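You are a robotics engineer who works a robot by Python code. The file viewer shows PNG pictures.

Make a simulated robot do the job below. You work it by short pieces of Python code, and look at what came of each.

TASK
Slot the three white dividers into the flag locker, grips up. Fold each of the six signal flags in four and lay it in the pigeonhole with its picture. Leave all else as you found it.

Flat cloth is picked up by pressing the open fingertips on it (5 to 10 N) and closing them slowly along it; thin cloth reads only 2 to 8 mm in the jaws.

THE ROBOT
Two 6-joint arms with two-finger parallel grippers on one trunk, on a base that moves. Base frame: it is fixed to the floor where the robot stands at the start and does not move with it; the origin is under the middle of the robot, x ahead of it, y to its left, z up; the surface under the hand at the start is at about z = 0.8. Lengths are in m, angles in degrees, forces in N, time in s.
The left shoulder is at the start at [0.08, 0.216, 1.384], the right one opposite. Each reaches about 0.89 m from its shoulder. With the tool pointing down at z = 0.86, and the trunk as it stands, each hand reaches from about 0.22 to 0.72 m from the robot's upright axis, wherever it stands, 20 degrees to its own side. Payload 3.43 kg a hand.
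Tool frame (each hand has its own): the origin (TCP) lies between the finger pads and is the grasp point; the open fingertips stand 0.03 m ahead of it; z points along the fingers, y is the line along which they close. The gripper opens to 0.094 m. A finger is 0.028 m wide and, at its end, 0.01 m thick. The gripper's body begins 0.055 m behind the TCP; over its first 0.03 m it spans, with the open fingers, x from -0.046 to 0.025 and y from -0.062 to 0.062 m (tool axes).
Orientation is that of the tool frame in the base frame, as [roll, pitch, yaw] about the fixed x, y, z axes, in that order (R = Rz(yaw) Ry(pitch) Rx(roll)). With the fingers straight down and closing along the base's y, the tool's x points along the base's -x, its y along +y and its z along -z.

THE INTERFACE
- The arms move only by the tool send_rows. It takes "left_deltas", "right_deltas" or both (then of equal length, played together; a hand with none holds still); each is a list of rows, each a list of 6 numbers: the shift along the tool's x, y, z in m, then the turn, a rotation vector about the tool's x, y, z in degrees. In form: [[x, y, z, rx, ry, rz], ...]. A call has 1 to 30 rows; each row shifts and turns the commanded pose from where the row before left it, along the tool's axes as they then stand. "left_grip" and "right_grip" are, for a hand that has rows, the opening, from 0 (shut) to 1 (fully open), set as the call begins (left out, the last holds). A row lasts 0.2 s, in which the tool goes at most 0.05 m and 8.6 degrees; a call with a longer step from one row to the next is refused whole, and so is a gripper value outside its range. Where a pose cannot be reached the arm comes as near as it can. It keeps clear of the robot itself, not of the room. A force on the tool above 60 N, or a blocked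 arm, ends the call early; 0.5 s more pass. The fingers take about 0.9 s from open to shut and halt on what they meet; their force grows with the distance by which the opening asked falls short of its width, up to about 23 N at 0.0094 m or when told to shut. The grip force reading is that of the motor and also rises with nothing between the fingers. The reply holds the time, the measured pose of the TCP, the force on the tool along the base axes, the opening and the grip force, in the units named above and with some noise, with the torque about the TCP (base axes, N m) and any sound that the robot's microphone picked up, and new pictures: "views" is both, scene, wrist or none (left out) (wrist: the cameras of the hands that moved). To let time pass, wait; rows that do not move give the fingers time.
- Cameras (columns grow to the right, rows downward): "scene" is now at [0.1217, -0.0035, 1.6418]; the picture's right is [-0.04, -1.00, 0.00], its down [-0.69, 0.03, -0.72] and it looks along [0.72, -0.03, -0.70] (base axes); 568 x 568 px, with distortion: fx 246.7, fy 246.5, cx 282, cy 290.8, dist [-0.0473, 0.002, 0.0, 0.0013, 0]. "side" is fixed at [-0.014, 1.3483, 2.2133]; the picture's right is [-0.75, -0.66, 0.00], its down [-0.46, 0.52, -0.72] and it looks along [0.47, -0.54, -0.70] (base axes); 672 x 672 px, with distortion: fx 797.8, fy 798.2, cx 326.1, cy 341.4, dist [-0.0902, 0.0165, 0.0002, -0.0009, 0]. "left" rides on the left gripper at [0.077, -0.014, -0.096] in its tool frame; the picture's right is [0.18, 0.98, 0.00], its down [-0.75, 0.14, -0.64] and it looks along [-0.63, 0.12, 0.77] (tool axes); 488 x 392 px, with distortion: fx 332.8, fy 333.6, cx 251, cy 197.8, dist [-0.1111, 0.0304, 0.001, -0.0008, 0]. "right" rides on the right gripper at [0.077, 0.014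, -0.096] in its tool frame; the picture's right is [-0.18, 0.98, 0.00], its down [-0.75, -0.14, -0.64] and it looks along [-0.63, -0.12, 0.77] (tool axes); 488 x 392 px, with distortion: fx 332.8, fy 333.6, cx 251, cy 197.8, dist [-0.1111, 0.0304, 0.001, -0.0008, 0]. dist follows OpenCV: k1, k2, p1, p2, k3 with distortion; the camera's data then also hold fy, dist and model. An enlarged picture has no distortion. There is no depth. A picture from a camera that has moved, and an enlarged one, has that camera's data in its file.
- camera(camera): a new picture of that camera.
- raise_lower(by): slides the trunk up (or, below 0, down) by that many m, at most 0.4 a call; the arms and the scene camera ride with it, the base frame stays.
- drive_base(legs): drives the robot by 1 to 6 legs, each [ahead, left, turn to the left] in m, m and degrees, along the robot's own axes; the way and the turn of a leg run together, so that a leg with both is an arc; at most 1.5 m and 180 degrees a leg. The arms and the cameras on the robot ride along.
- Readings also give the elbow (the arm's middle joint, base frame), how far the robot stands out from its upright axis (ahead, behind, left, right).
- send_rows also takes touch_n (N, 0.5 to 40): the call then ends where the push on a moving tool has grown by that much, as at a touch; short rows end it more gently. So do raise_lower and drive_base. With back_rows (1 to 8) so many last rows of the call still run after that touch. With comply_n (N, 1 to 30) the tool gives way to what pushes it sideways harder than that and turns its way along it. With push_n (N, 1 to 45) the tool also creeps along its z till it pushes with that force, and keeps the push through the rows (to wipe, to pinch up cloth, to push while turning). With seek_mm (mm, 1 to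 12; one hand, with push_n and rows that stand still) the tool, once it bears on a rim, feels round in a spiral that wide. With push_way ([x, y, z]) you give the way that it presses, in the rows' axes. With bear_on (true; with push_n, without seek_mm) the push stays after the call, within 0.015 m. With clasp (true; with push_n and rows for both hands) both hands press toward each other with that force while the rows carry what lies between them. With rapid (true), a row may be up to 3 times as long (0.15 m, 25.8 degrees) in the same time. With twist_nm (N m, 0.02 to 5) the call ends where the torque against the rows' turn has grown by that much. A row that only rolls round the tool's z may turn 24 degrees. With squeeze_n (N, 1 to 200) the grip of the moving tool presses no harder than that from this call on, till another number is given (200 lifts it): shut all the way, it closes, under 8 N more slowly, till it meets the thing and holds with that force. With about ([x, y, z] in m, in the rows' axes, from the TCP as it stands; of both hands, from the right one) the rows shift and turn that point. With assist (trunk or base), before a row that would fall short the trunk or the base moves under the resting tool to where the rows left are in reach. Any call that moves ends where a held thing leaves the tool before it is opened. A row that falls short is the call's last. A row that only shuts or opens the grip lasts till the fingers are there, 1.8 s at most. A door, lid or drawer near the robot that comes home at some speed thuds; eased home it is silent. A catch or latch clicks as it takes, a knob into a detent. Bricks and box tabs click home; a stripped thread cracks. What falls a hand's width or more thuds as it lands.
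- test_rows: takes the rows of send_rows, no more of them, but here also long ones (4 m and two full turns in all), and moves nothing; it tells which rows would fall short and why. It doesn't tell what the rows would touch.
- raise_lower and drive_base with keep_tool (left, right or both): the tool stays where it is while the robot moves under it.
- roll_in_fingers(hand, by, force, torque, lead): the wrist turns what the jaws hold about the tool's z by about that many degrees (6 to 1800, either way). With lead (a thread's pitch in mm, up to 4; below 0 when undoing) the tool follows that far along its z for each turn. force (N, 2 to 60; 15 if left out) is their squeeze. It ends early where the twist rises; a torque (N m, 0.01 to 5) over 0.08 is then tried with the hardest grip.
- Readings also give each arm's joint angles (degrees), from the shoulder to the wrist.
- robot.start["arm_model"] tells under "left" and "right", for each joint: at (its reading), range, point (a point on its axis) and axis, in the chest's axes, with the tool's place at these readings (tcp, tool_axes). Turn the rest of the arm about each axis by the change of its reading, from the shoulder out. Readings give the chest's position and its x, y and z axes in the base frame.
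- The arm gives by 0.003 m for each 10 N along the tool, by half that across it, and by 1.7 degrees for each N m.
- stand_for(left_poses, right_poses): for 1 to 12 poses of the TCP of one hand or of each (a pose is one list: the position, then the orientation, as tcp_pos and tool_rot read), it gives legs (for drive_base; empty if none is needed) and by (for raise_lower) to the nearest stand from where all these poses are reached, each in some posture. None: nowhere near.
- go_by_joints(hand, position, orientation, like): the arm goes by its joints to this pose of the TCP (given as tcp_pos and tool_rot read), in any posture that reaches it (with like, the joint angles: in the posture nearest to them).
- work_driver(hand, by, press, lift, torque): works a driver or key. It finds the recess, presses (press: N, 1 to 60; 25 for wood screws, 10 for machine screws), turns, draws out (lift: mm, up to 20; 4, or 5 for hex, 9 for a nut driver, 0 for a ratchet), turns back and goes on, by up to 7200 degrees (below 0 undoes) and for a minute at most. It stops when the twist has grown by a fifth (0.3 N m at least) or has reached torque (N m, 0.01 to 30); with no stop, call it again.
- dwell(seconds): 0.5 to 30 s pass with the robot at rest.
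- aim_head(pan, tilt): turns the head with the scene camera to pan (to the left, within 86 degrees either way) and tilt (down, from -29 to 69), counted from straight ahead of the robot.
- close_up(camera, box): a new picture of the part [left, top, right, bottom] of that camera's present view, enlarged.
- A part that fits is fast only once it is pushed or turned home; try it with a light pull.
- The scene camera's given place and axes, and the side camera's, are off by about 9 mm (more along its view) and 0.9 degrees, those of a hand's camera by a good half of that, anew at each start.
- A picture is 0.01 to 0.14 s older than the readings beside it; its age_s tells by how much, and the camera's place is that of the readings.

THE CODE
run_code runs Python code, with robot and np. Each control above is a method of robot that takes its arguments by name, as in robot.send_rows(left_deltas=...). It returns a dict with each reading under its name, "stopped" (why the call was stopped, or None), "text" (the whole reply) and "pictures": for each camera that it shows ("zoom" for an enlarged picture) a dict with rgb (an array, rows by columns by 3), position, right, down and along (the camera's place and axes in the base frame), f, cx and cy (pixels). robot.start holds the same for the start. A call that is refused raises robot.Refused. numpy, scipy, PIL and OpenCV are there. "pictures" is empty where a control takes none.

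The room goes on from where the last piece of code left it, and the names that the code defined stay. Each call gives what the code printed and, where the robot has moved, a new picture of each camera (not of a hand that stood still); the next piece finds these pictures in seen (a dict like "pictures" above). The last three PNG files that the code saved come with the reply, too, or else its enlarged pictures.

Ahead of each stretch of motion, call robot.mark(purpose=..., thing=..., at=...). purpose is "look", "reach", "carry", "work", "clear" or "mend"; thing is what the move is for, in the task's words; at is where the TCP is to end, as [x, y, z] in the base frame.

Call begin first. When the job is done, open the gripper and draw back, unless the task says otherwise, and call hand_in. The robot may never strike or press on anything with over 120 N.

Request:
begin()

```text
The code runs in /workdir/runs/start0.
time_s: 0.0
left_tcp_pos: [0.5914, 0.1944, 0.952]
left_tool_rot: [-180.0, -0.1, 180.0]
left_ft_force: [0.0, 0.0, 0.0]
left_moment: [0.0, 0.0, 0.0]
left_finger_gap: 0.094
left_grasp_force: 0.0
left_joint angles: [-2.4, 27.7, 0.0, 82.8, 0.0, -110.6, 2.4]
left_elbow: [0.281, 0.207, 1.081]
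right_tcp_pos: [0.5854, -0.2831, 0.9689]
right_tool_rot: [180.0, -0.1, -180.0]
right_ft_force: [0.0, 0.0, 0.0]
right_moment: [0.0, 0.0, 0.0]
right_finger_gap: 0.094
right_grasp_force: 0.0
right_joint angles: [7.6, 28.1, 0.0, 85.2, 0.0, -113.4, -7.6]
right_elbow: [0.282, -0.243, 1.082]
trunk travel left (down, up): [-0.716, 0.124]
robot x, y, heading: [-0.0002, 0.001, -0.0]
stands out: [0.64, 0.33, 0.3, 0.34]
chest position: [0.0004, -0.0, 1.3841]
chest axes: [[1.0, 0.0, -0.0003], [0.0, 1.0, 0.0], [0.0003, 0.0, 1.0]]
head pan, tilt: [-2.2, 44.0]
at 0 s; pictures: scene, right, left, side
```

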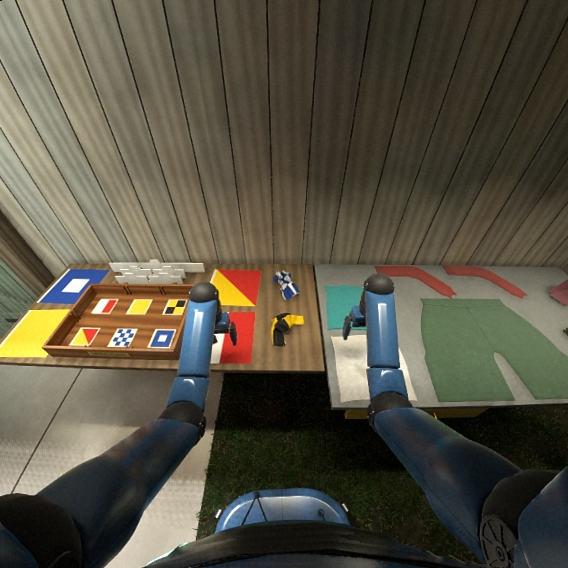

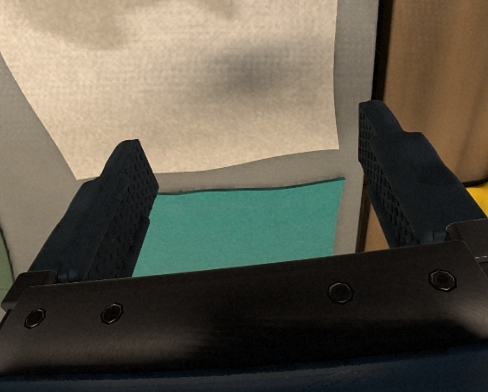

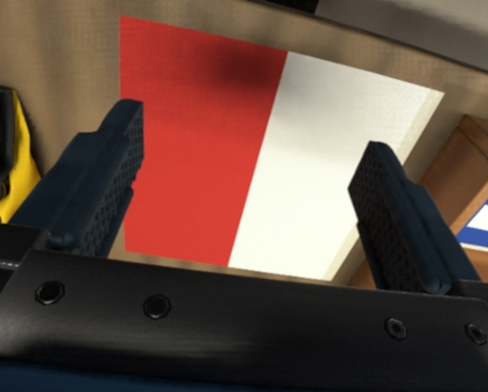

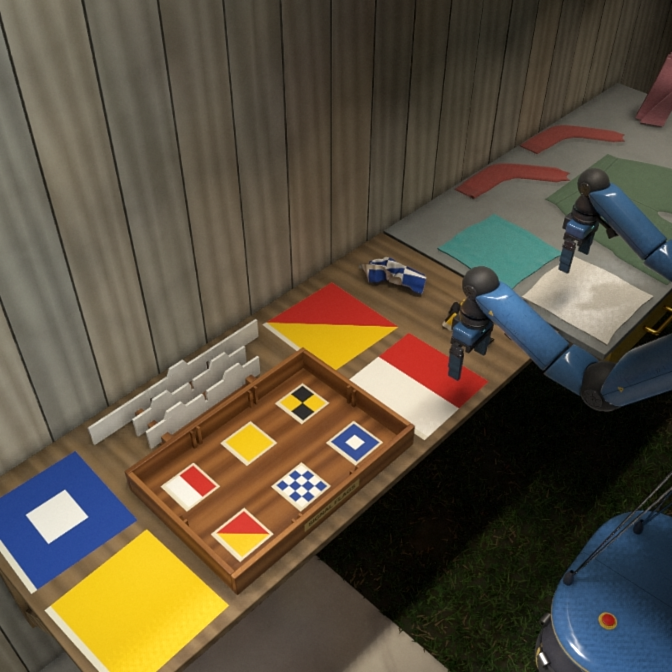

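```python
import numpy as np, cv2
from PIL import Image
print(robot.start.keys())
for k,v in robot.start['pictures'].items():
    print(k,{a:(b if a!='rgb' else b.shape) for a,b in v.items()})
print(robot.start['arm_model'])
r=robot.close_up(camera='side',box=[70,290,290,510])
print(r['text'])
r2=robot.close_up(camera='side',box=[200,330,440,570])
r3=robot.close_up(camera='side',box=[330,220,510,400])
```

```text
dict_keys(['stopped', 'text', 'time_s', 'left_tcp_pos', 'left_tool_rot', 'left_ft_force', 'left_moment', 'left_finger_gap', 'left_grasp_force', 'left_joint angles', 'left_elbow', 'right_tcp_pos', 'right_tool_rot', 'right_ft_force', 'right_moment', 'right_finger_gap', 'right_grasp_force', 'right_joint angles', 'right_elbow', 'trunk travel left (down, up)', 'robot x, y, heading', 'stands out', 'chest position', 'chest axes', 'head pan, tilt', 'pictures', 'arm_model'])
scene {'position': array([ 0.1217, -0.0035,  1.6418]), 'right': array([-0.0379, -0.9993,  0.    ]), 'down': array([-0.6946,  0.0263, -0.7189]), 'along': array([ 0.7184, -0.0272, -0.6951]), 'f': 246.7, 'cx': 282.0, 'cy': 290.8, 'fy': 246.5, 'dist': array([-0.0473,  0.002 ,  0.    ,  0.0013,  0.    ]), 'model': 'radial', 'age_s': 0.014, 'rgb': (568, 568, 3)}
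right {'position': array([ 0.5096, -0.2691,  1.0662]), 'right': array([1.837e-01, 9.830e-01, 3.000e-04]), 'down': array([ 0.7541, -0.1412,  0.6414]), 'along': array([ 0.6306, -0.1176, -0.7672]), 'f': 332.8, 'cx': 251.0, 'cy': 197.8, 'fy': 333.6, 'dist': array([-0.1111,  0.0304,  0.001 , -0.0008,  0.    ]), 'model': 'radial', 'age_s': 0.038, 'rgb': (392, 488, 3)}
left {'position': array([0.5145, 0.1799, 1.0491]), 'right': array([-1.835e-01,  9.830e-01,  8.000e-04]), 'down': array([0.7544, 0.1404, 0.6411]), 'along': array([ 0.6301,  0.1182, -0.7674]), 'f': 332.8, 'cx': 251.0, 'cy': 197.8, 'fy': 333.6, 'dist': array([-0.1111,  0.0304,  0.001 , -0.0008,  0.    ]), 'model': 'radial', 'age_s': 0.021, 'rgb': (392, 488, 3)}
side {'position': array([-0.014 ,  1.3483,  2.2133]), 'right': array([-0.7512, -0.6601,  0.    ]), 'down': array([-0.4593,  0.5226, -0.7183]), 'along': array([ 0.4742, -0.5395, -0.6957]), 'f': 797.8, 'cx': 326.1, 'cy': 341.4, 'fy': 798.2, 'dist': array([-0.0902,  0.0165,  0.0002, -0.0009,  0.    ]), 'model': 'radial', 'age_s': 0.052, 'rgb': (672, 672, 3)}
{'left': {'at': [-2.37, 27.74, 0.0, 82.77, -0.01, -110.59, 2.36], 'range': [[-107.0, 107.0], [-66.0, 124.0], [0.0, 0.0], [2.0, 147.0], [-164.0, 164.0], [-115.0, 115.0], [-172.0, 172.0]], 'point': [[0.0796, 0.2157, 0.1021], [0.0796, 0.2157, 0.0002], [0.1302, 0.2136, -0.096], [0.281, 0.2073, -0.3033], [0.389, 0.2028, -0.3023], [0.5911, 0.1945, -0.2266], [0.591, 0.1945, -0.2966]], 'axis': [[-0.0003, 0.0, 1.0], [-0.0414, -0.9991, 0.0], [0.0, 0.0, 0.0], [-0.0414, -0.9991, 0.0], [-0.9357, 0.0388, -0.3507], [-0.0414, -0.9991, -0.0001], [0.001, -0.0001, 1.0]], 'slides': [False, False, False, False, False, False, False], 'tcp': [0.5909, 0.1945, -0.4316], 'tool_axes': [[-1.0, 0.0002, 0.001], [0.0002, 1.0, 0.0001], [-0.001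, 0.0001, -1.0]]}, 'right': {'at': [7.6, 28.15, 0.0, 85.24, 0.0, -113.43, -7.63], 'range': [[-107.0, 107.0], [-66.0, 124.0], [0.0, 0.0], [2.0, 147.0], [-164.0, 164.0], [-115.0, 115.0], [-172.0, 172.0]], 'point': [[0.0796, -0.2156, 0.1021], [0.0796, -0.2156, 0.0002], [0.1305, -0.2224, -0.0956], [0.2815, -0.2425, -0.3018], [0.3885, -0.2568, -0.2954], [0.585, -0.283, -0.2097], [0.5849, -0.283, -0.2797]], 'axis': [[0.0003, 0.0, -1.0], [-0.1323, -0.9912, 0.0], [0.0, 0.0, 0.0], [-0.1323, -0.9912, 0.0], [0.9097, -0.1214, 0.3972], [-0.1323, -0.9912, 0.0], [-0.0005, 0.0001, -1.0]], 'slides': [False, False, False, False, False, False, False], 'tcp': [0.5849, -0.283, -0.4147], 'tool_axes': [[-1.0, -0.0005, 0.0005], [-0.0005, 1.0, 0.0001], [-0.0005, 0.0001, -1.0]]}}
3.01 times; it has an f, cx and cy of its own
at 0 s; pictures: 002_zoom.png, 003_zoom.png, 004_zoom.png
```

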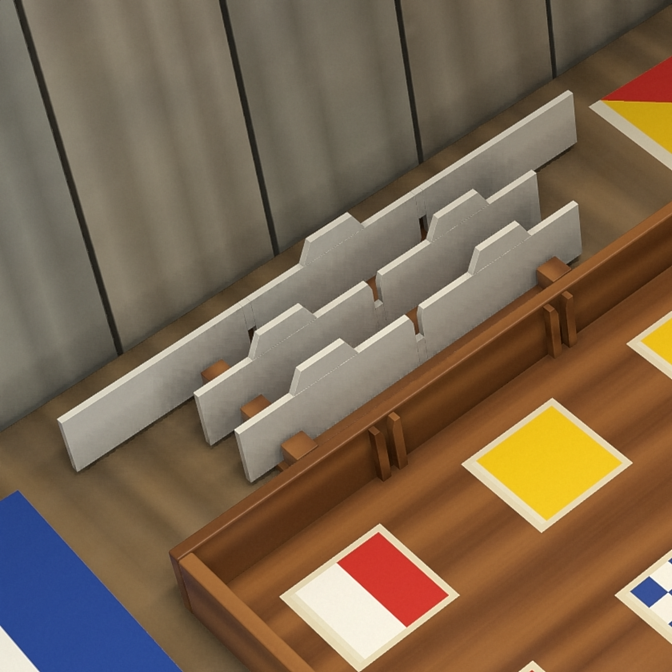

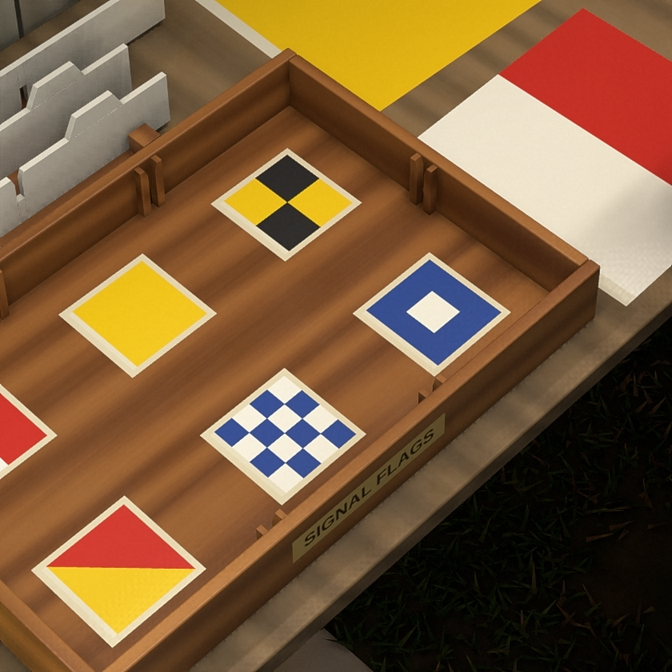

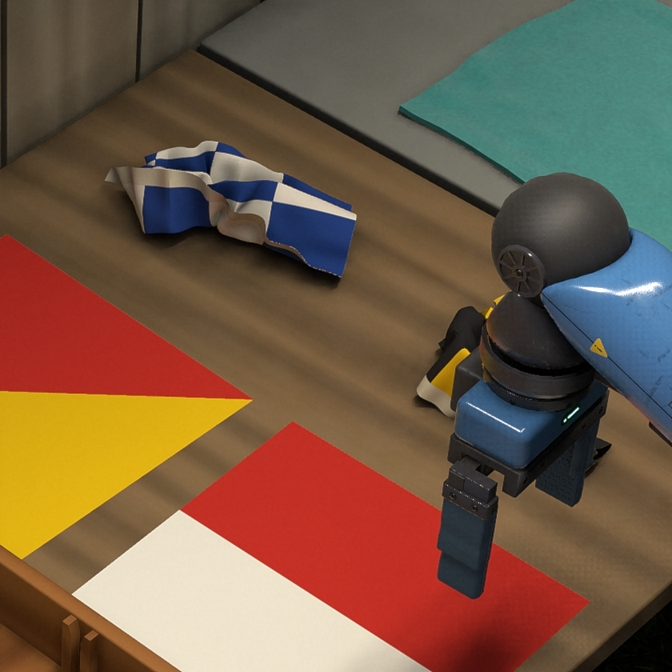

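```python
import numpy as np, cv2, pickle
from scipy.spatial.transform import Rotation as Rot
def ray(p,u,v):
    if p.get('dist') is not None and np.any(np.array(p.get('dist'))!=0):
        K=np.array([[p['f'],0,p['cx']],[0,p.get('fy',p['f']),p['cy']],[0,0,1.]])
        x,y=cv2.undistortPointsIter(np.array([[[u,v]]],float),K,np.array(p['dist'],float),None,None,(3,50,1e-9))[0,0]
    else:
        x=(u-p['cx'])/p['f']; y=(v-p['cy'])/p.get('fy',p['f'])
    d=x*np.array(p['right'])+y*np.array(p['down'])+np.array(p['along'])
    return np.array(p['position'],float),d/np.linalg.norm(d)
def onz(p,u,v,z):
    o,d=ray(p,u,v); return o+d*(z-o[2])/d[2]
def proj(p,P):
    P=np.atleast_2d(np.array(P,float))-np.array(p['position'])
    X=np.stack([P@np.array(p['right']),P@np.array(p['down']),P@np.array(p['along'])],1)
    x=X[:,0]/X[:,2]; y=X[:,1]/X[:,2]
    if p.get('dist') is not None:
        k1,k2,p1,p2,k3=p['dist']; r2=x*x+y*y; f=1+k1*r2+k2*r2*r2+k3*r2**3
        x,y=x*f+2*p1*x*y+p2*(r2+2*x*x), y*f+p1*(r2+2*y*y)+2*p2*x*y
    return np.stack([p['f']*x+p['cx'],p.get('fy',p['f'])*y+p['cy']],1)
def tri(obs):
    A=np.zeros((3,3));b=np.zeros(3);rs=[]
    for p,u,v in obs:
        o,d=ray(p,u,v);M=np.eye(3)-np.outer(d,d);A+=M;b+=M@o;rs.append((o,M))
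    P=np.linalg.solve(A,b)
    return P,[round(float(np.linalg.norm(M@(P-o))),4) for o,M in rs]
def ortho(p,x0,x1,y0,y1,z,res=0.001,grid=0.05,name=None):
    xs=np.arange(x1,x0,-res); ys=np.arange(y1,y0,-res)
    X,Y=np.meshgrid(xs,ys,indexing='ij')
    uv=proj(p,np.stack([X.ravel(),Y.ravel(),np.full(X.size,z)],1)).astype(np.float32)
    im=cv2.remap(np.ascontiguousarray(p['rgb']),uv[:,0].reshape(X.shape),uv[:,1].reshape(X.shape),cv2.INTER_CUBIC)
    if grid:
        for x in np.arange(np.ceil(x0/grid)*grid,x1,grid):
            r=int(round((x1-x)/res)); ov=im.copy(); cv2.line(ov,(0,r),(im.shape[1],r),(0,255,255),1); im=cv2.addWeighted(ov,.35,im,.65,0); cv2.putText(im,'%.2f'%x,(0,r-2),0,.38,(0,255,0),1)
        for y in np.arange(np.ceil(y0/grid)*grid,y1,grid):
            c=int(round((y1-y)/res)); ov=im.copy(); cv2.line(ov,(c,0),(c,im.shape[0]),(0,255,255),1); im=cv2.addWeighted(ov,.35,im,.65,0); cv2.putText(im,'%.2f'%y,(c+1,10),0,.38,(0,255,0),1)
    if name: Image.fromarray(im).save(name)
    return im
S0=robot.start['pictures']
np.set_printoptions(precision=4,suppress=True)
ortho(S0['side'],0.35,1.15,-0.2,1.4,0.8,0.0013,0.1,'o1.png')
ortho(S0['scene'],0.35,1.15,-0.2,1.4,0.8,0.0013,0.1,'o2.png')
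z=robot.close_up(camera='scene',box=[0,220,200,420])['pictures']['zoom']
print({a:(b if a!='rgb' else b.shape) for a,b in z.items()})
Image.fromarray(z['rgb']).save('z.png')
```

```text
{'position': array([ 0.1217, -0.0035,  1.6418]), 'right': array([-0.0379, -0.9993,  0.    ]), 'down': array([-0.6946,  0.0263, -0.7189]), 'along': array([ 0.7184, -0.0272, -0.6951]), 'f': 618.7, 'cx': 775.1, 'cy': 202.6, 'age_s': 0.014, 'rgb': (568, 568, 3)}
at 0 s; pictures: o1.png, o2.png, z.png
```

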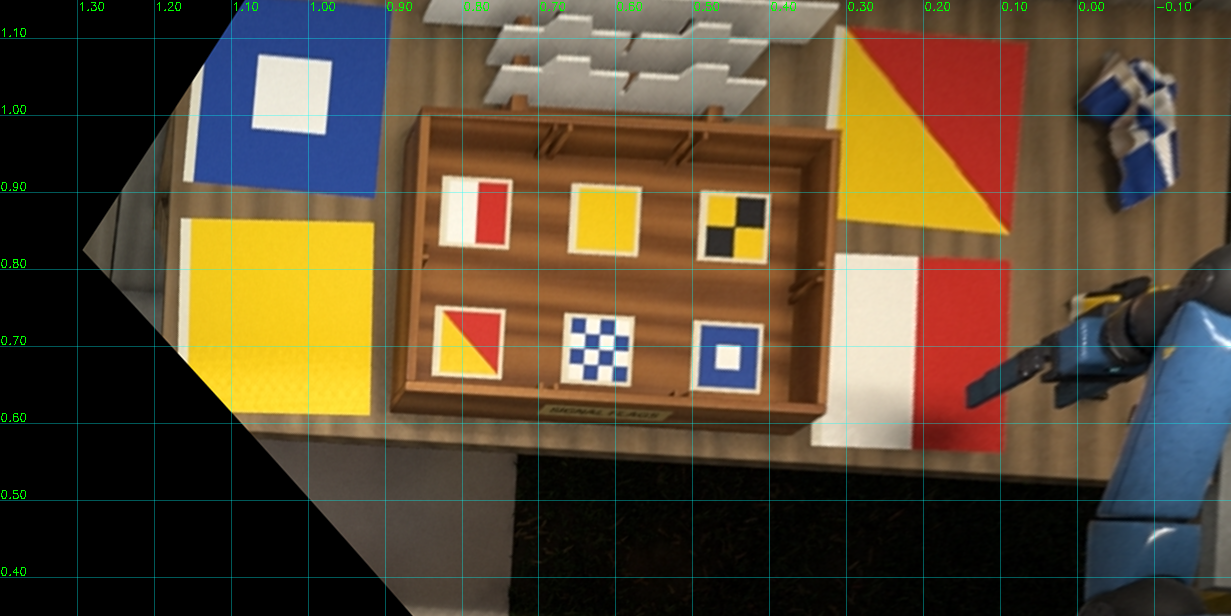

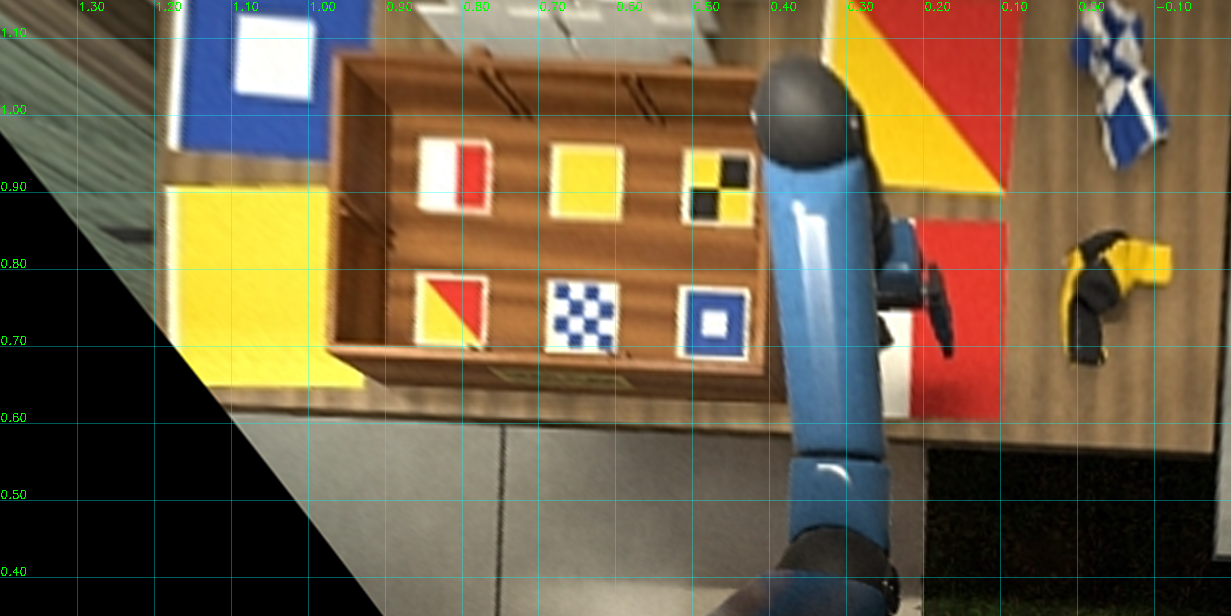

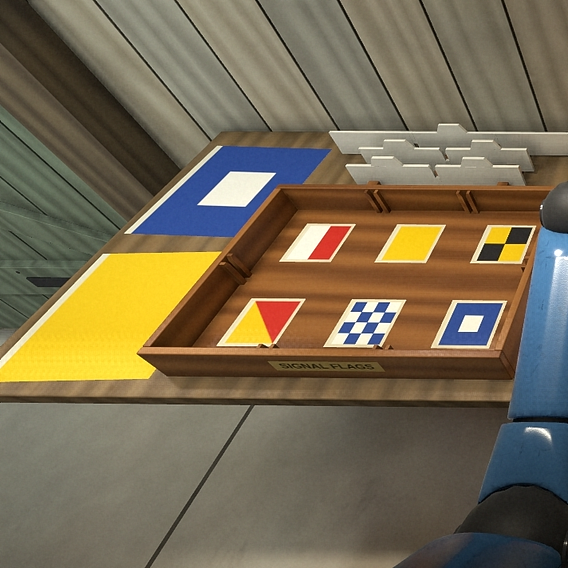

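```python
import time
def zoomat(cam,p,P,half):
    u,v=proj(p,P)[0]
    h,w=p['rgb'].shape[:2]
    hv=half*h/w
    u=min(max(u,half),w-half); v=min(max(v,hv),h-hv)
    return robot.close_up(camera=cam,box=[float(u-half),float(v-hv),float(u+half),float(v+hv)])['pictures']['zoom']
def cu(cam,box): return robot.close_up(camera=cam,box=[float(b) for b in box])['pictures']['zoom']
def save(p,name):
    Image.fromarray(p['rgb'] if isinstance(p,dict) else p).save(name)
Z={}
Z['sc_a']=cu('scene',[170,250,330,410])
Z['sc_b']=cu('scene',[310,250,440,380])
Z['sd_a']=cu('side',[420,170,672,422])
save(Z['sc_a'],'a.png');save(Z['sc_b'],'b.png');save(Z['sd_a'],'c.png')
```

```text
at 0 s; pictures: a.png, b.png, c.png
```

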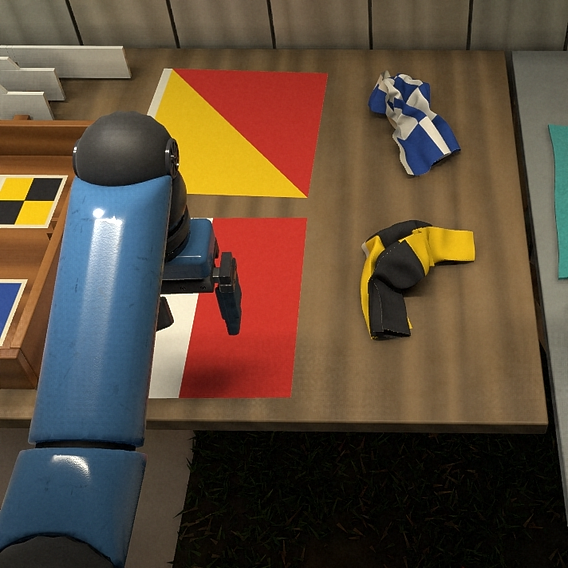

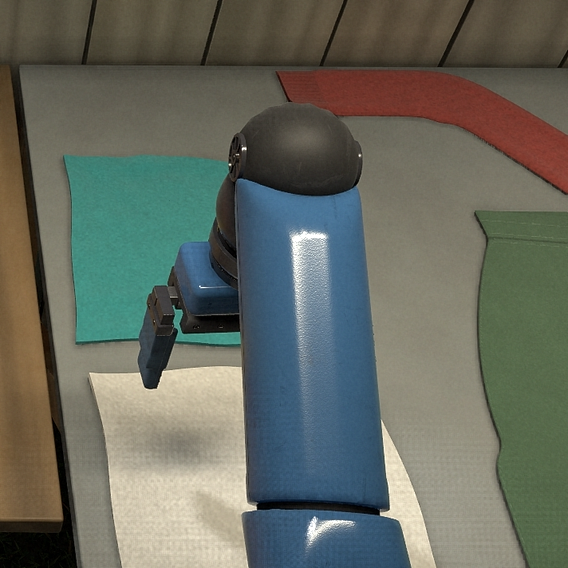

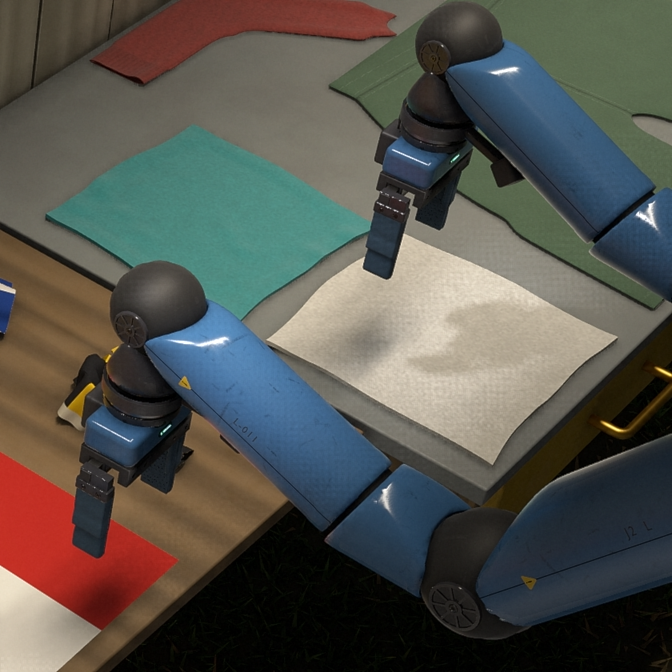

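```python
def mosaic(cam,box,s=5.0):
    p=robot.camera(camera=cam)['pictures'][cam]
    h,w=p['rgb'].shape[:2]
    tw,th=w/s,h/s
    # undistorted bounds
    K=np.array([[p['f'],0,p['cx']],[0,p['fy'],p['cy']],[0,0,1.]])
    pts=np.array([[box[0],box[1]],[box[2],box[1]],[box[0],box[3]],[box[2],box[3]]],float)[:,None]
    n=cv2.undistortPoints(pts,K,np.array(p['dist']))[:,0]
    F=p['f']*s; x0,y0=n.min(0); x1,y1=n.max(0)
    W=int((x1-x0)*F); H=int((y1-y0)*F)
    acc=np.zeros((H,W,3),np.float32); wt=np.zeros((H,W),np.float32)
    cx,cy=-x0*F,-y0*F
    nu=max(1,int(np.ceil((box[2]-box[0]-tw)/(tw*.85)))+1); nv=max(1,int(np.ceil((box[3]-box[1]-th)/(th*.85)))+1)
    for u in np.linspace(min(box[0],w-tw),max(box[2]-tw,0),nu):
        for v in np.linspace(min(box[1],h-th),max(box[3]-th,0),nv):
            z=cu(cam,[u,v,min(u+tw,w),min(v+th,h)])
            k=F/z['f']; M=np.array([[k,0,cx-k*z['cx']],[0,k,cy-k*z['cy']]])
            hh,ww=z['rgb'].shape[:2]
            m=np.minimum.outer(np.minimum(np.arange(hh),np.arange(hh)[::-1]),np.minimum(np.arange(ww),np.arange(ww)[::-1])).astype(np.float32)
            m=np.clip(m-1,0,40)
            mm=cv2.warpAffine(m,M,(W,H)); acc+=cv2.warpAffine(z['rgb'].astype(np.float32),M,(W,H),flags=cv2.INTER_LINEAR)*mm[...,None]; wt+=mm
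    im=(acc/np.maximum(wt,1e-3)[...,None]).clip(0,255).astype(np.uint8)
    return dict(rgb=im,f=F,cx=cx,cy=cy,position=p['position'],right=p['right'],down=p['down'],along=p['along'],cam=cam)
t=time.time()
MS0=mosaic('side',[0,170,672,672],4.0); print(time.time()-t,MS0['rgb'].shape)
MC0=mosaic('scene',[0,250,440,420],5.0); print(time.time()-t,MC0['rgb'].shape)
a=ortho(MS0,0.5,1.25,-0.55,1.25,0.78,0.0012,0.1,'o1.png')
b=ortho(MC0,0.5,1.25,-0.55,1.25,0.78,0.0012,0.1,'o2.png')
```

```text
45.67723798751831 (2067, 2774, 3)
57.233418464660645 (927, 2360, 3)
at 0 s; pictures: o1.png, o2.png
```

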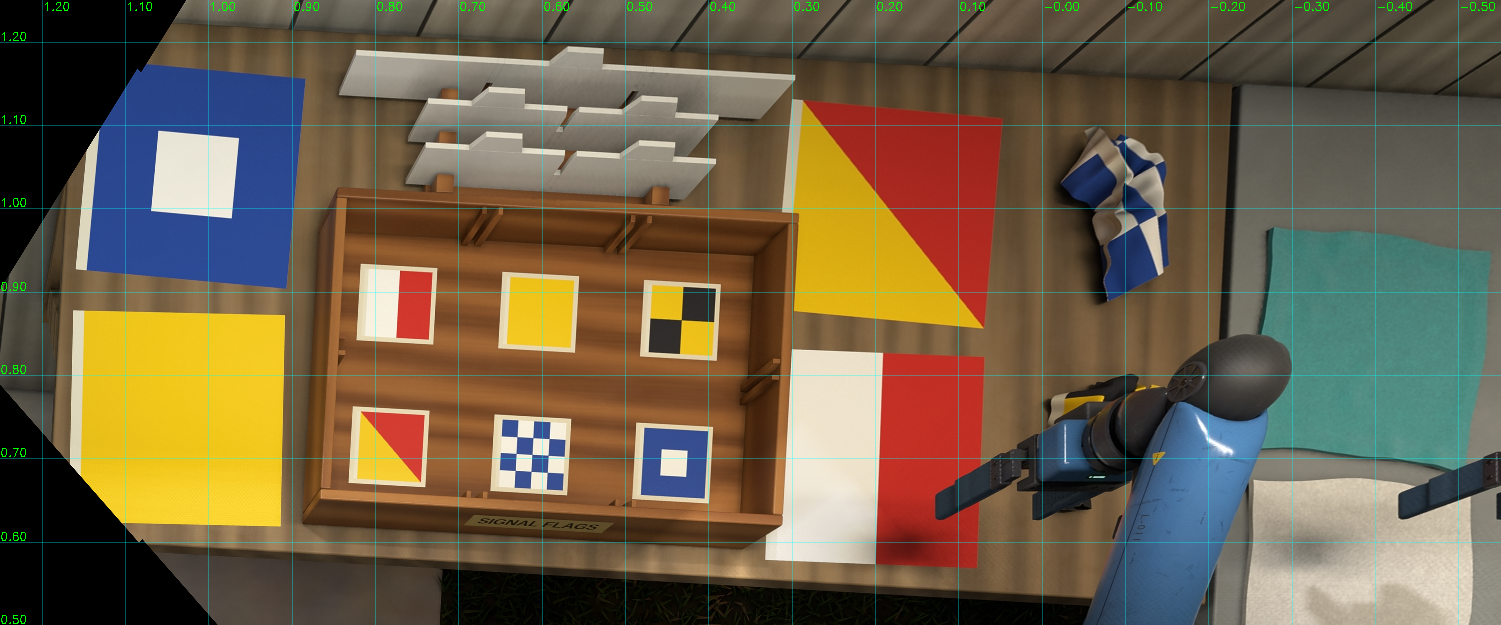

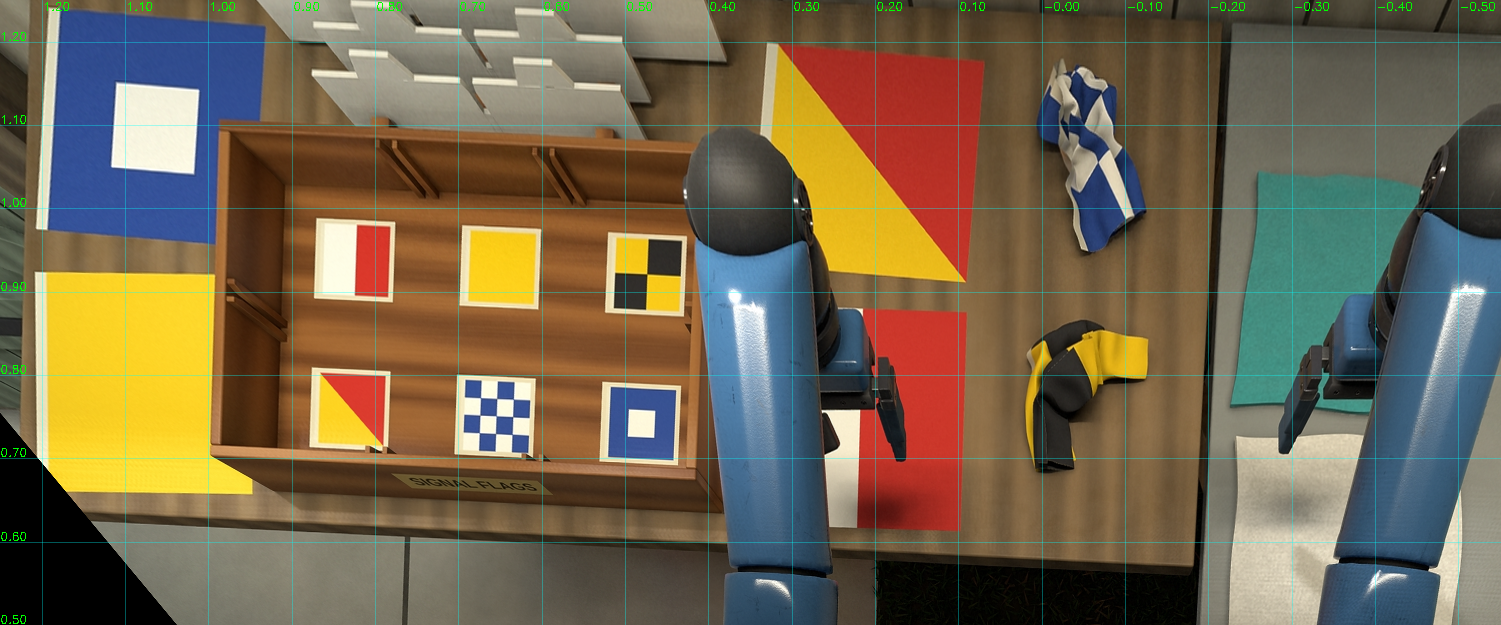

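```python
from scipy.optimize import least_squares
def patch(p,P,half=0.012,res=0.0003):
    n=int(half/res); g=np.arange(-n,n+1)*res
    X,Y=np.meshgrid(P[0]-g,P[1]-g,indexing='ij')
    uv=proj(p,np.stack([X.ravel(),Y.ravel(),np.full(X.size,P[2])],1)).astype(np.float32)
    return cv2.remap(np.ascontiguousarray(p['rgb']),uv[:,0].reshape(X.shape),uv[:,1].reshape(X.shape),cv2.INTER_CUBIC),n
def corner_ls(im,c,r_out,r_in=3):
    im=cv2.GaussianBlur(im.astype(np.float32),(0,0),1.2)
    gx=cv2.Sobel(im,cv2.CV_32F,1,0);gy=cv2.Sobel(im,cv2.CV_32F,0,1)
    Jxx=(gx*gx).sum(2);Jxy=(gx*gy).sum(2);Jyy=(gy*gy).sum(2)
    V,U=np.mgrid[:im.shape[0],:im.shape[1]]
    c=np.array(c,float)
    for it in range(12):
        d=np.hypot(U-c[0],V-c[1]); w=((d<r_out)&(d>r_in)).astype(float)
        if it>2:
            e2=(Jxx*(U-c[0])**2+2*Jxy*(U-c[0])*(V-c[1])+Jyy*(V-c[1])**2)/(Jxx+Jyy+1e-6)
            w=w*np.exp(-e2/(2*4.0**2))
        A=np.array([[(w*Jxx).sum(),(w*Jxy).sum()],[(w*Jxy).sum(),(w*Jyy).sum()]])
        b=np.array([(w*(Jxx*U+Jxy*V)).sum(),(w*(Jxy*U+Jyy*V)).sum()])
        c=np.linalg.solve(A+1e-6*np.eye(2),b+1e-6*c)
    return c
TH=[]
def refine(p,P,rad=0.005,res=0.0003):
    im,n=patch(p,P,0.012,res)
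    c=corner_ls(im,(n,n),rad/res)
    v=im.copy(); cv2.drawMarker(v,(int(round(c[0])),int(round(c[1]))),(0,255,0),cv2.MARKER_CROSS,7); TH.append(v)
    Q=np.array([P[0]-(c[1]-n)*res,P[1]-(c[0]-n)*res,P[2]])
    return proj(p,Q)[0]
def sheet(ims,cols,name):
    ims=list(ims)
    while len(ims)%cols: ims.append(np.zeros_like(ims[0]))
    save(np.vstack([np.hstack(ims[i:i+cols]) for i in range(0,len(ims),cols)]),name)
PT={'O_fr':((1002,119),(984,61)),'O_nr':((983,328),(965,282)),'H_fr':((984,357),(966,312)),'H_nr':((976,568),(958,530)),
'H_nm':((876,564),(857,528)),'H_fm':((883,353),(863,309)),'H_nl':((766,559),None),'Q_fl':((73,310),(35,272)),'Q_nr':((281,526),(252,494)),
'P_nl':((76,269),(36,229)),'P_fr':((305,79),(265,26)),'P_s1':((159,131),(116,83)),'P_s2':((239,138),(199,90)),'P_s3':((232,218),(194,174)),'P_s4':((151,211),(111,167)),
'lH1':((361,264),(317,219)),'lH2':((437,268),(395,222)),'lH3':((433,344),(393,301)),'lH4':((357,339),(314,298)),
'lQ1':((503,272),(462,226)),'lQ2':((579,277),(541,229)),'lQ3':((575,352),(538,309)),'lQ4':((499,347),(459,305)),
'lL1':((645,281),(608,233)),'lL2':((721,285),(687,236)),'lL3':((716,360),(684,317)),'lL4':((640,356),(605,312)),
'lO1':((353,406),(312,368)),'lO2':((429,411),(390,372)),'lN1':((495,415),(458,375)),'lN2':((571,419),(535,379)),
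'lP1':((637,423),(603,382)),'lP2':((713,427),(681,386)),'lP3':((709,503),(678,464)),'lP4':((633,498),(600,461)),
'W_fl':((1254,482),(1236,437)),'T_nl':(None,(1231,405)),'T_fl':((1270,228),(1258,172))}
OBS=[]  # (cam, picture, name, uv)
TH=[]
for k,(a,b) in PT.items():
    for q,p,cam in((a,MS0,'side'),(b,MC0,'scene')):
        if q is None: continue
        P=np.array([1.25-q[1]*.0012,1.25-q[0]*.0012,0.78])
        OBS.append((cam,p,k,refine(p,P)))
for k,uv in {'H_nr':(120,15),'H_nm':(287,51),'H_nl':(444,92),'H_fr':(125,250)}.items():
    OBS.append(('left',S0['left'],k,refine(S0['left'],onz(S0['left'],*uv,0.8),0.008)))
for k,uv in {'T_nl':(345,178),'W_fl':(339,150)}.items():
    OBS.append(('right',S0['right'],k,refine(S0['right'],onz(S0['right'],*uv,0.8),0.008)))
sheet(TH,12,'a.png')
def toolR(r): return Rot.from_euler('xyz',r,degrees=True).as_matrix()
def fingerpts(pos,rot,gap):
    R=toolR(rot); return np.array([np.array(pos)+R@np.array([x,s*(gap/2+d),0.03]) for s in(1,-1) for x in(-.014,.014) for d in (0,0.01)])
ims=[]
for h in('left','right'):
    F=fingerpts(robot.start[h+'_tcp_pos'],robot.start[h+'_tool_rot'],0.094)
    for p in (MS0,MC0):
        uv=proj(p,F); c=uv.mean(0).astype(int); im=p['rgb'].copy()
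        for u,v in uv: cv2.circle(im,(int(u),int(v)),2,(0,255,0),-1)
        print(h,p['cam'],c-150)
        ims.append(cv2.resize(im[c[1]-150:c[1]+150,c[0]-150:c[0]+150],(600,600),interpolation=cv2.INTER_CUBIC))
sheet(ims,2,'b.png')
```

```text
left side [1733  633]
left scene [1076  361]
right side [2167  220]
right scene [1785  331]
at 0 s; pictures: a.png, b.png
```

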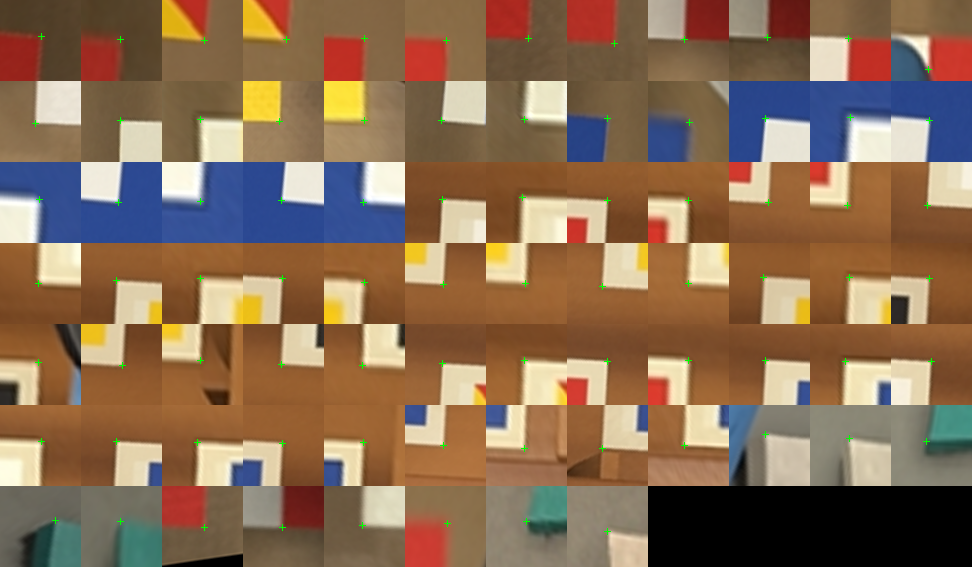

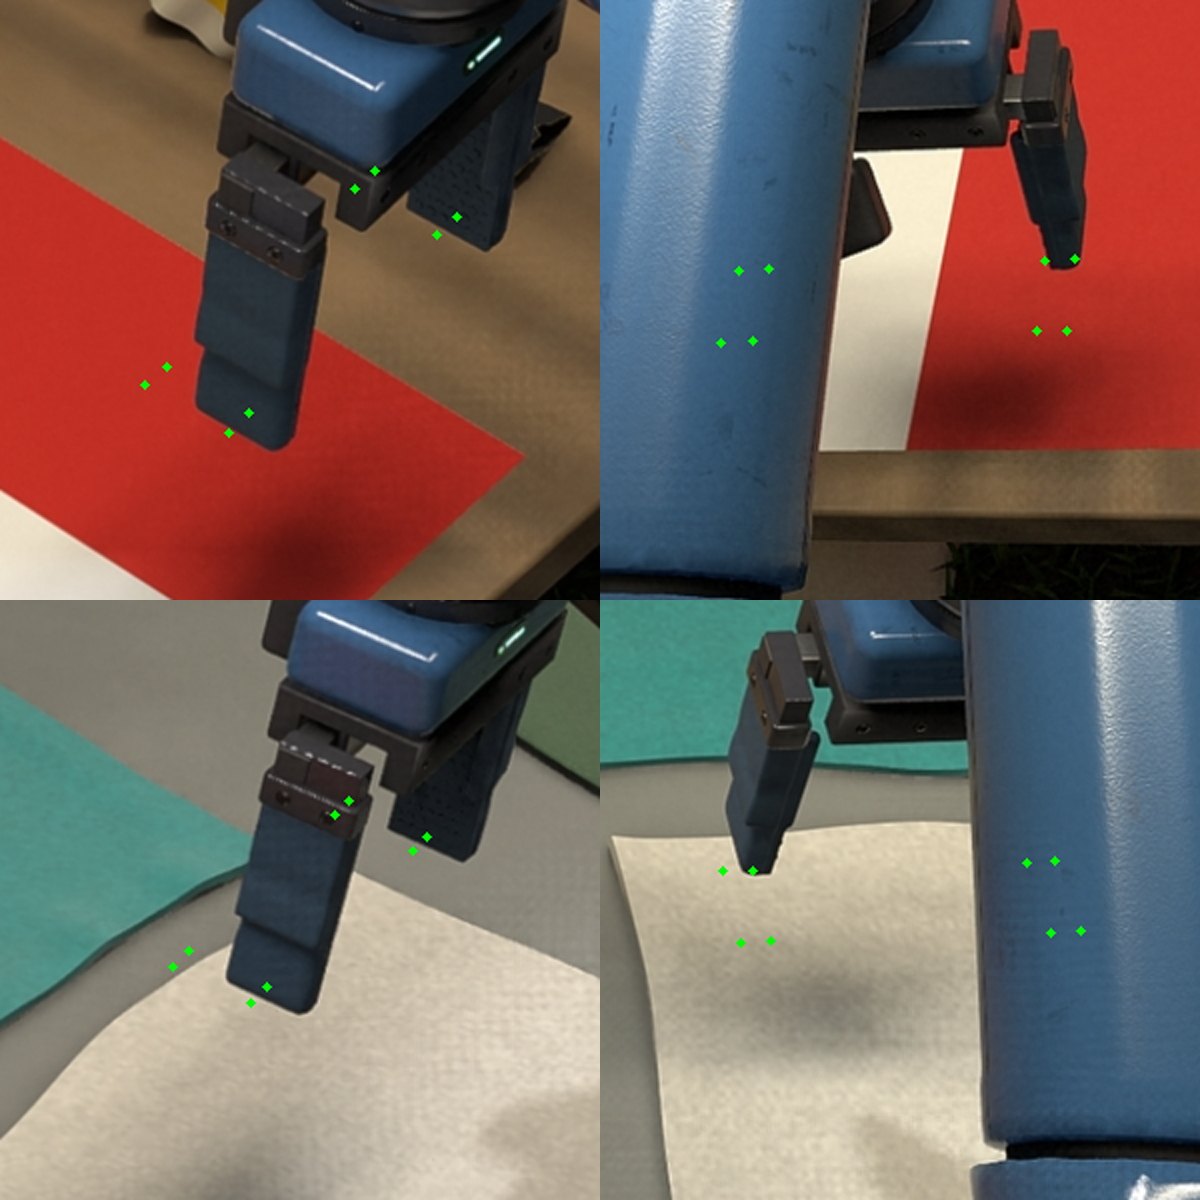

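```python
def corr(p,c):
    A=np.stack([p['right'],p['down'],p['along']],1).astype(float)
    U,_,Vt=np.linalg.svd(A);A=U@Vt
    q=dict(p); q['position']=np.array(p['position'])+A@c[:3]
    B=A@Rot.from_rotvec(c[3:6]).as_matrix()
    q['right'],q['down'],q['along']=B[:,0],B[:,1],B[:,2]
    return q
def tp(st,h,v): return np.array(st[h+'_tcp_pos'])+toolR(st[h+'_tool_rot'])@np.array(v)
st=robot.start
FIX=[('side',MS0,tp(st,'left',[0,.057,.03]),(1852,848.5)),('side',MS0,tp(st,'left',[0,-.047,.03]),(1733+224,633+115)),
('side',MS0,tp(st,'right',[0,.057,.03]),(2300,419)),('side',MS0,tp(st,'right',[0,-.047,.03]),(2381,342.5)),
('scene',MC0,tp(st,'left',[0.013,-.052,.03]),(1308,495)),('scene',MC0,tp(st,'right',[0.013,.052,.03]),(1863,468.5))]
OBS=[o for o in OBS if not (o[0]=='scene' and o[2]=='H_fm') and not(o[0]=='right' and o[2]=='W_fl')]
OBS.append(('right',S0['right'],'W_fl',np.array([339,150.])))
CAMS=['side','scene','left','right']
def BA(OBS,FIX,verbose=True):
    names=sorted({o[2] for o in OBS}); idx={n:i for i,n in enumerate(names)}
    P0=np.zeros((len(names),3))
    for o in OBS: P0[idx[o[2]]]=onz(o[1],*o[3],0.81)
    def res(x):
        C={c:x[6*i:6*i+6] for i,c in enumerate(CAMS)}; zt,zf=x[24:26]; P=x[26:].reshape(-1,3); r=[]
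        cache={}
        for cam,p,k,uv in OBS:
            if id(p) not in cache: cache[id(p)]=corr(p,C[cam])
            q=cache[id(p)]; d=np.linalg.norm(P[idx[k]]-q['position'])
            r+=list((proj(q,P[idx[k]])[0]-uv)/q['f']*d/0.0005)
        for cam,p,X,uv in FIX:
            q=corr(p,C[cam]); d=np.linalg.norm(X-q['position'])
            r+=list((proj(q,X)[0]-np.array(uv))/q['f']*d/0.001)
        for n,i in idx.items():
            if n[0] in 'OHQP': r.append((P[i,2]-zt)/0.0003)
            elif n[0]=='l': r.append((P[i,2]-zf)/0.0003)
        for c in CAMS:
            s=1 if c in('side','scene') else .55
            r+=list(C[c][:3]/(0.007*s))+list(C[c][3:]/(np.radians(0.7)*s))
        return np.array(r)
    s=least_squares(res,np.r_[np.zeros(24),0.81,0.815,P0.ravel()],loss='soft_l1',f_scale=2,x_scale=0.001)
    x=s.x; C={c:x[6*i:6*i+6] for i,c in enumerate(CAMS)}
    if verbose:
        for c in CAMS: print(c,C[c][:3],np.degrees(C[c][3:]))
        print('zt,zf',x[24:26],'cost',s.cost)
        r=s.fun[:2*len(OBS)].reshape(-1,2)
        print([(o[0],o[2],np.round(e*.5,1)) for o,e in zip(OBS,r) if np.abs(e).max()>2]); print(s.fun[2*len(OBS):2*len(OBS)+2*len(FIX)])
    return C,x[24],x[25],{n:x[26:].reshape(-1,3)[i] for n,i in idx.items()}
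CAL,ZT,ZF,PW=BA(OBS,FIX)
for k,v in PW.items(): print(k,v)
```

```text
side [-0.0024 -0.0009  0.0056] [ 0.1321 -0.3414  0.0165]
scene [-0.0032  0.0043 -0.0042] [-1.0366  0.0953  0.2086]
left [-0.      0.0003  0.0037] [-0.2731 -0.1723 -0.1834]
right [-0.0007 -0.0012 -0.0008] [ 0.0322 -0.029  -0.0039]
zt,zf [0.7988 0.8079] cost 4.961562386260016
[]
[-0.0259 -0.6872 -0.0333 -0.0084  0.1012  0.4253 -0.162   0.6913 -0.2092
 -0.063   0.3968 -0.1374]
H_fm [0.8321 0.2096 0.7988]
H_fr [0.8275 0.0897 0.7988]
H_nl [0.586  0.3492 0.7989]
H_nm [0.5815 0.2185 0.7988]
H_nr [0.5773 0.0985 0.7988]
O_fr [1.1113 0.0679 0.7988]
O_nr [0.8616 0.0901 0.7988]
P_fr [1.1555 0.8941 0.7988]
P_nl [0.9283 1.1658 0.7988]
P_s1 [1.0936 1.0681 0.7988]
P_s2 [1.0849 0.9725 0.7988]
P_s3 [0.9894 0.981  0.7988]
P_s4 [0.9978 1.0766 0.7988]
Q_fl [0.8795 1.1684 0.7988]
Q_nr [0.6238 0.922  0.7988]
T_fl [ 0.9781 -0.2448  0.806 ]
T_nl [ 0.718  -0.2137  0.8025]
W_fl [ 0.6798 -0.2197  0.8064]
lH1 [0.9299 0.8314 0.8079]
lH2 [0.9251 0.7411 0.8079]
lH3 [0.8347 0.7459 0.8079]
lH4 [0.8396 0.8362 0.808 ]
lL1 [0.9121 0.4978 0.8079]
lL2 [0.9071 0.4077 0.808 ]
lL3 [0.8167 0.4124 0.8079]
lL4 [0.8217 0.5027 0.8079]
lN1 [0.7526 0.6736 0.8079]
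lN2 [0.7478 0.5833 0.8079]
lO1 [0.7616 0.8403 0.8079]
lO2 [0.7567 0.75   0.8079]
lP1 [0.7436 0.507  0.808 ]
lP2 [0.7387 0.4166 0.8079]
lP3 [0.6485 0.4214 0.8079]
lP4 [0.6533 0.5117 0.8079]
lQ1 [0.9209 0.6648 0.808 ]
lQ2 [0.9161 0.5742 0.8079]
lQ3 [0.8257 0.5791 0.8079]
lQ4 [0.8306 0.6694 0.8079]
at 0 s; pictures: none, as the robot has not moved
```

```python
def C(p,cam=None): return corr(p,CAL[cam or p['cam']])
def zz(cam,P,mag=6):
    p=robot.camera(camera=cam)['pictures'][cam] if cam not in LASTP else LASTP[cam]
    h,w=p['rgb'].shape[:2]
    u,v=proj(C(p,cam),P)[0]; hu,hv=w/mag/2,h/mag/2
    u=min(max(u,hu),w-hu); v=min(max(v,hv),h-hv)
    z=cu(cam,[u-hu,v-hv,u+hu,v+hv]); z=dict(z); z['cam']=cam; return z
LASTP={}
def crop(p,box,k,name=None,pts=None,tick=20):
    x0,y0,x1,y1=[int(b) for b in box]
    M=np.array([[k,0,-x0*k],[0,k,-y0*k]],float)
    im=cv2.warpAffine(p['rgb'],M,(int((x1-x0)*k),int((y1-y0)*k)),flags=cv2.INTER_CUBIC)
    if pts is not None:
        for u,v in pts: cv2.circle(im,(int(round((u-x0)*k)),int(round((v-y0)*k))),2,(0,255,0),-1)
    if name: save(im,name)
    return im
ms,mc=C(MS0),C(MC0)
print(proj(ms,[1.05,0.6,0.84]),proj(mc,[1.05,0.6,0.84]))
u,v=proj(ms,[1.05,0.6,0.84])[0].astype(int); print(u-400,v-300)
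crop(MS0,[u-400,v-300,u+400,v+350],1.5,'a.png')
u,v=proj(mc,[1.05,0.6,0.84])[0].astype(int); print(u-330,v-110)
crop(MC0,[u-330,v-110,u+330,v+160],2,'b.png')
```

```text
[[842.1784 893.0696]] [[895.9946 142.1249]]
442 593
565 32
at 0 s; pictures: a.png, b.png
```

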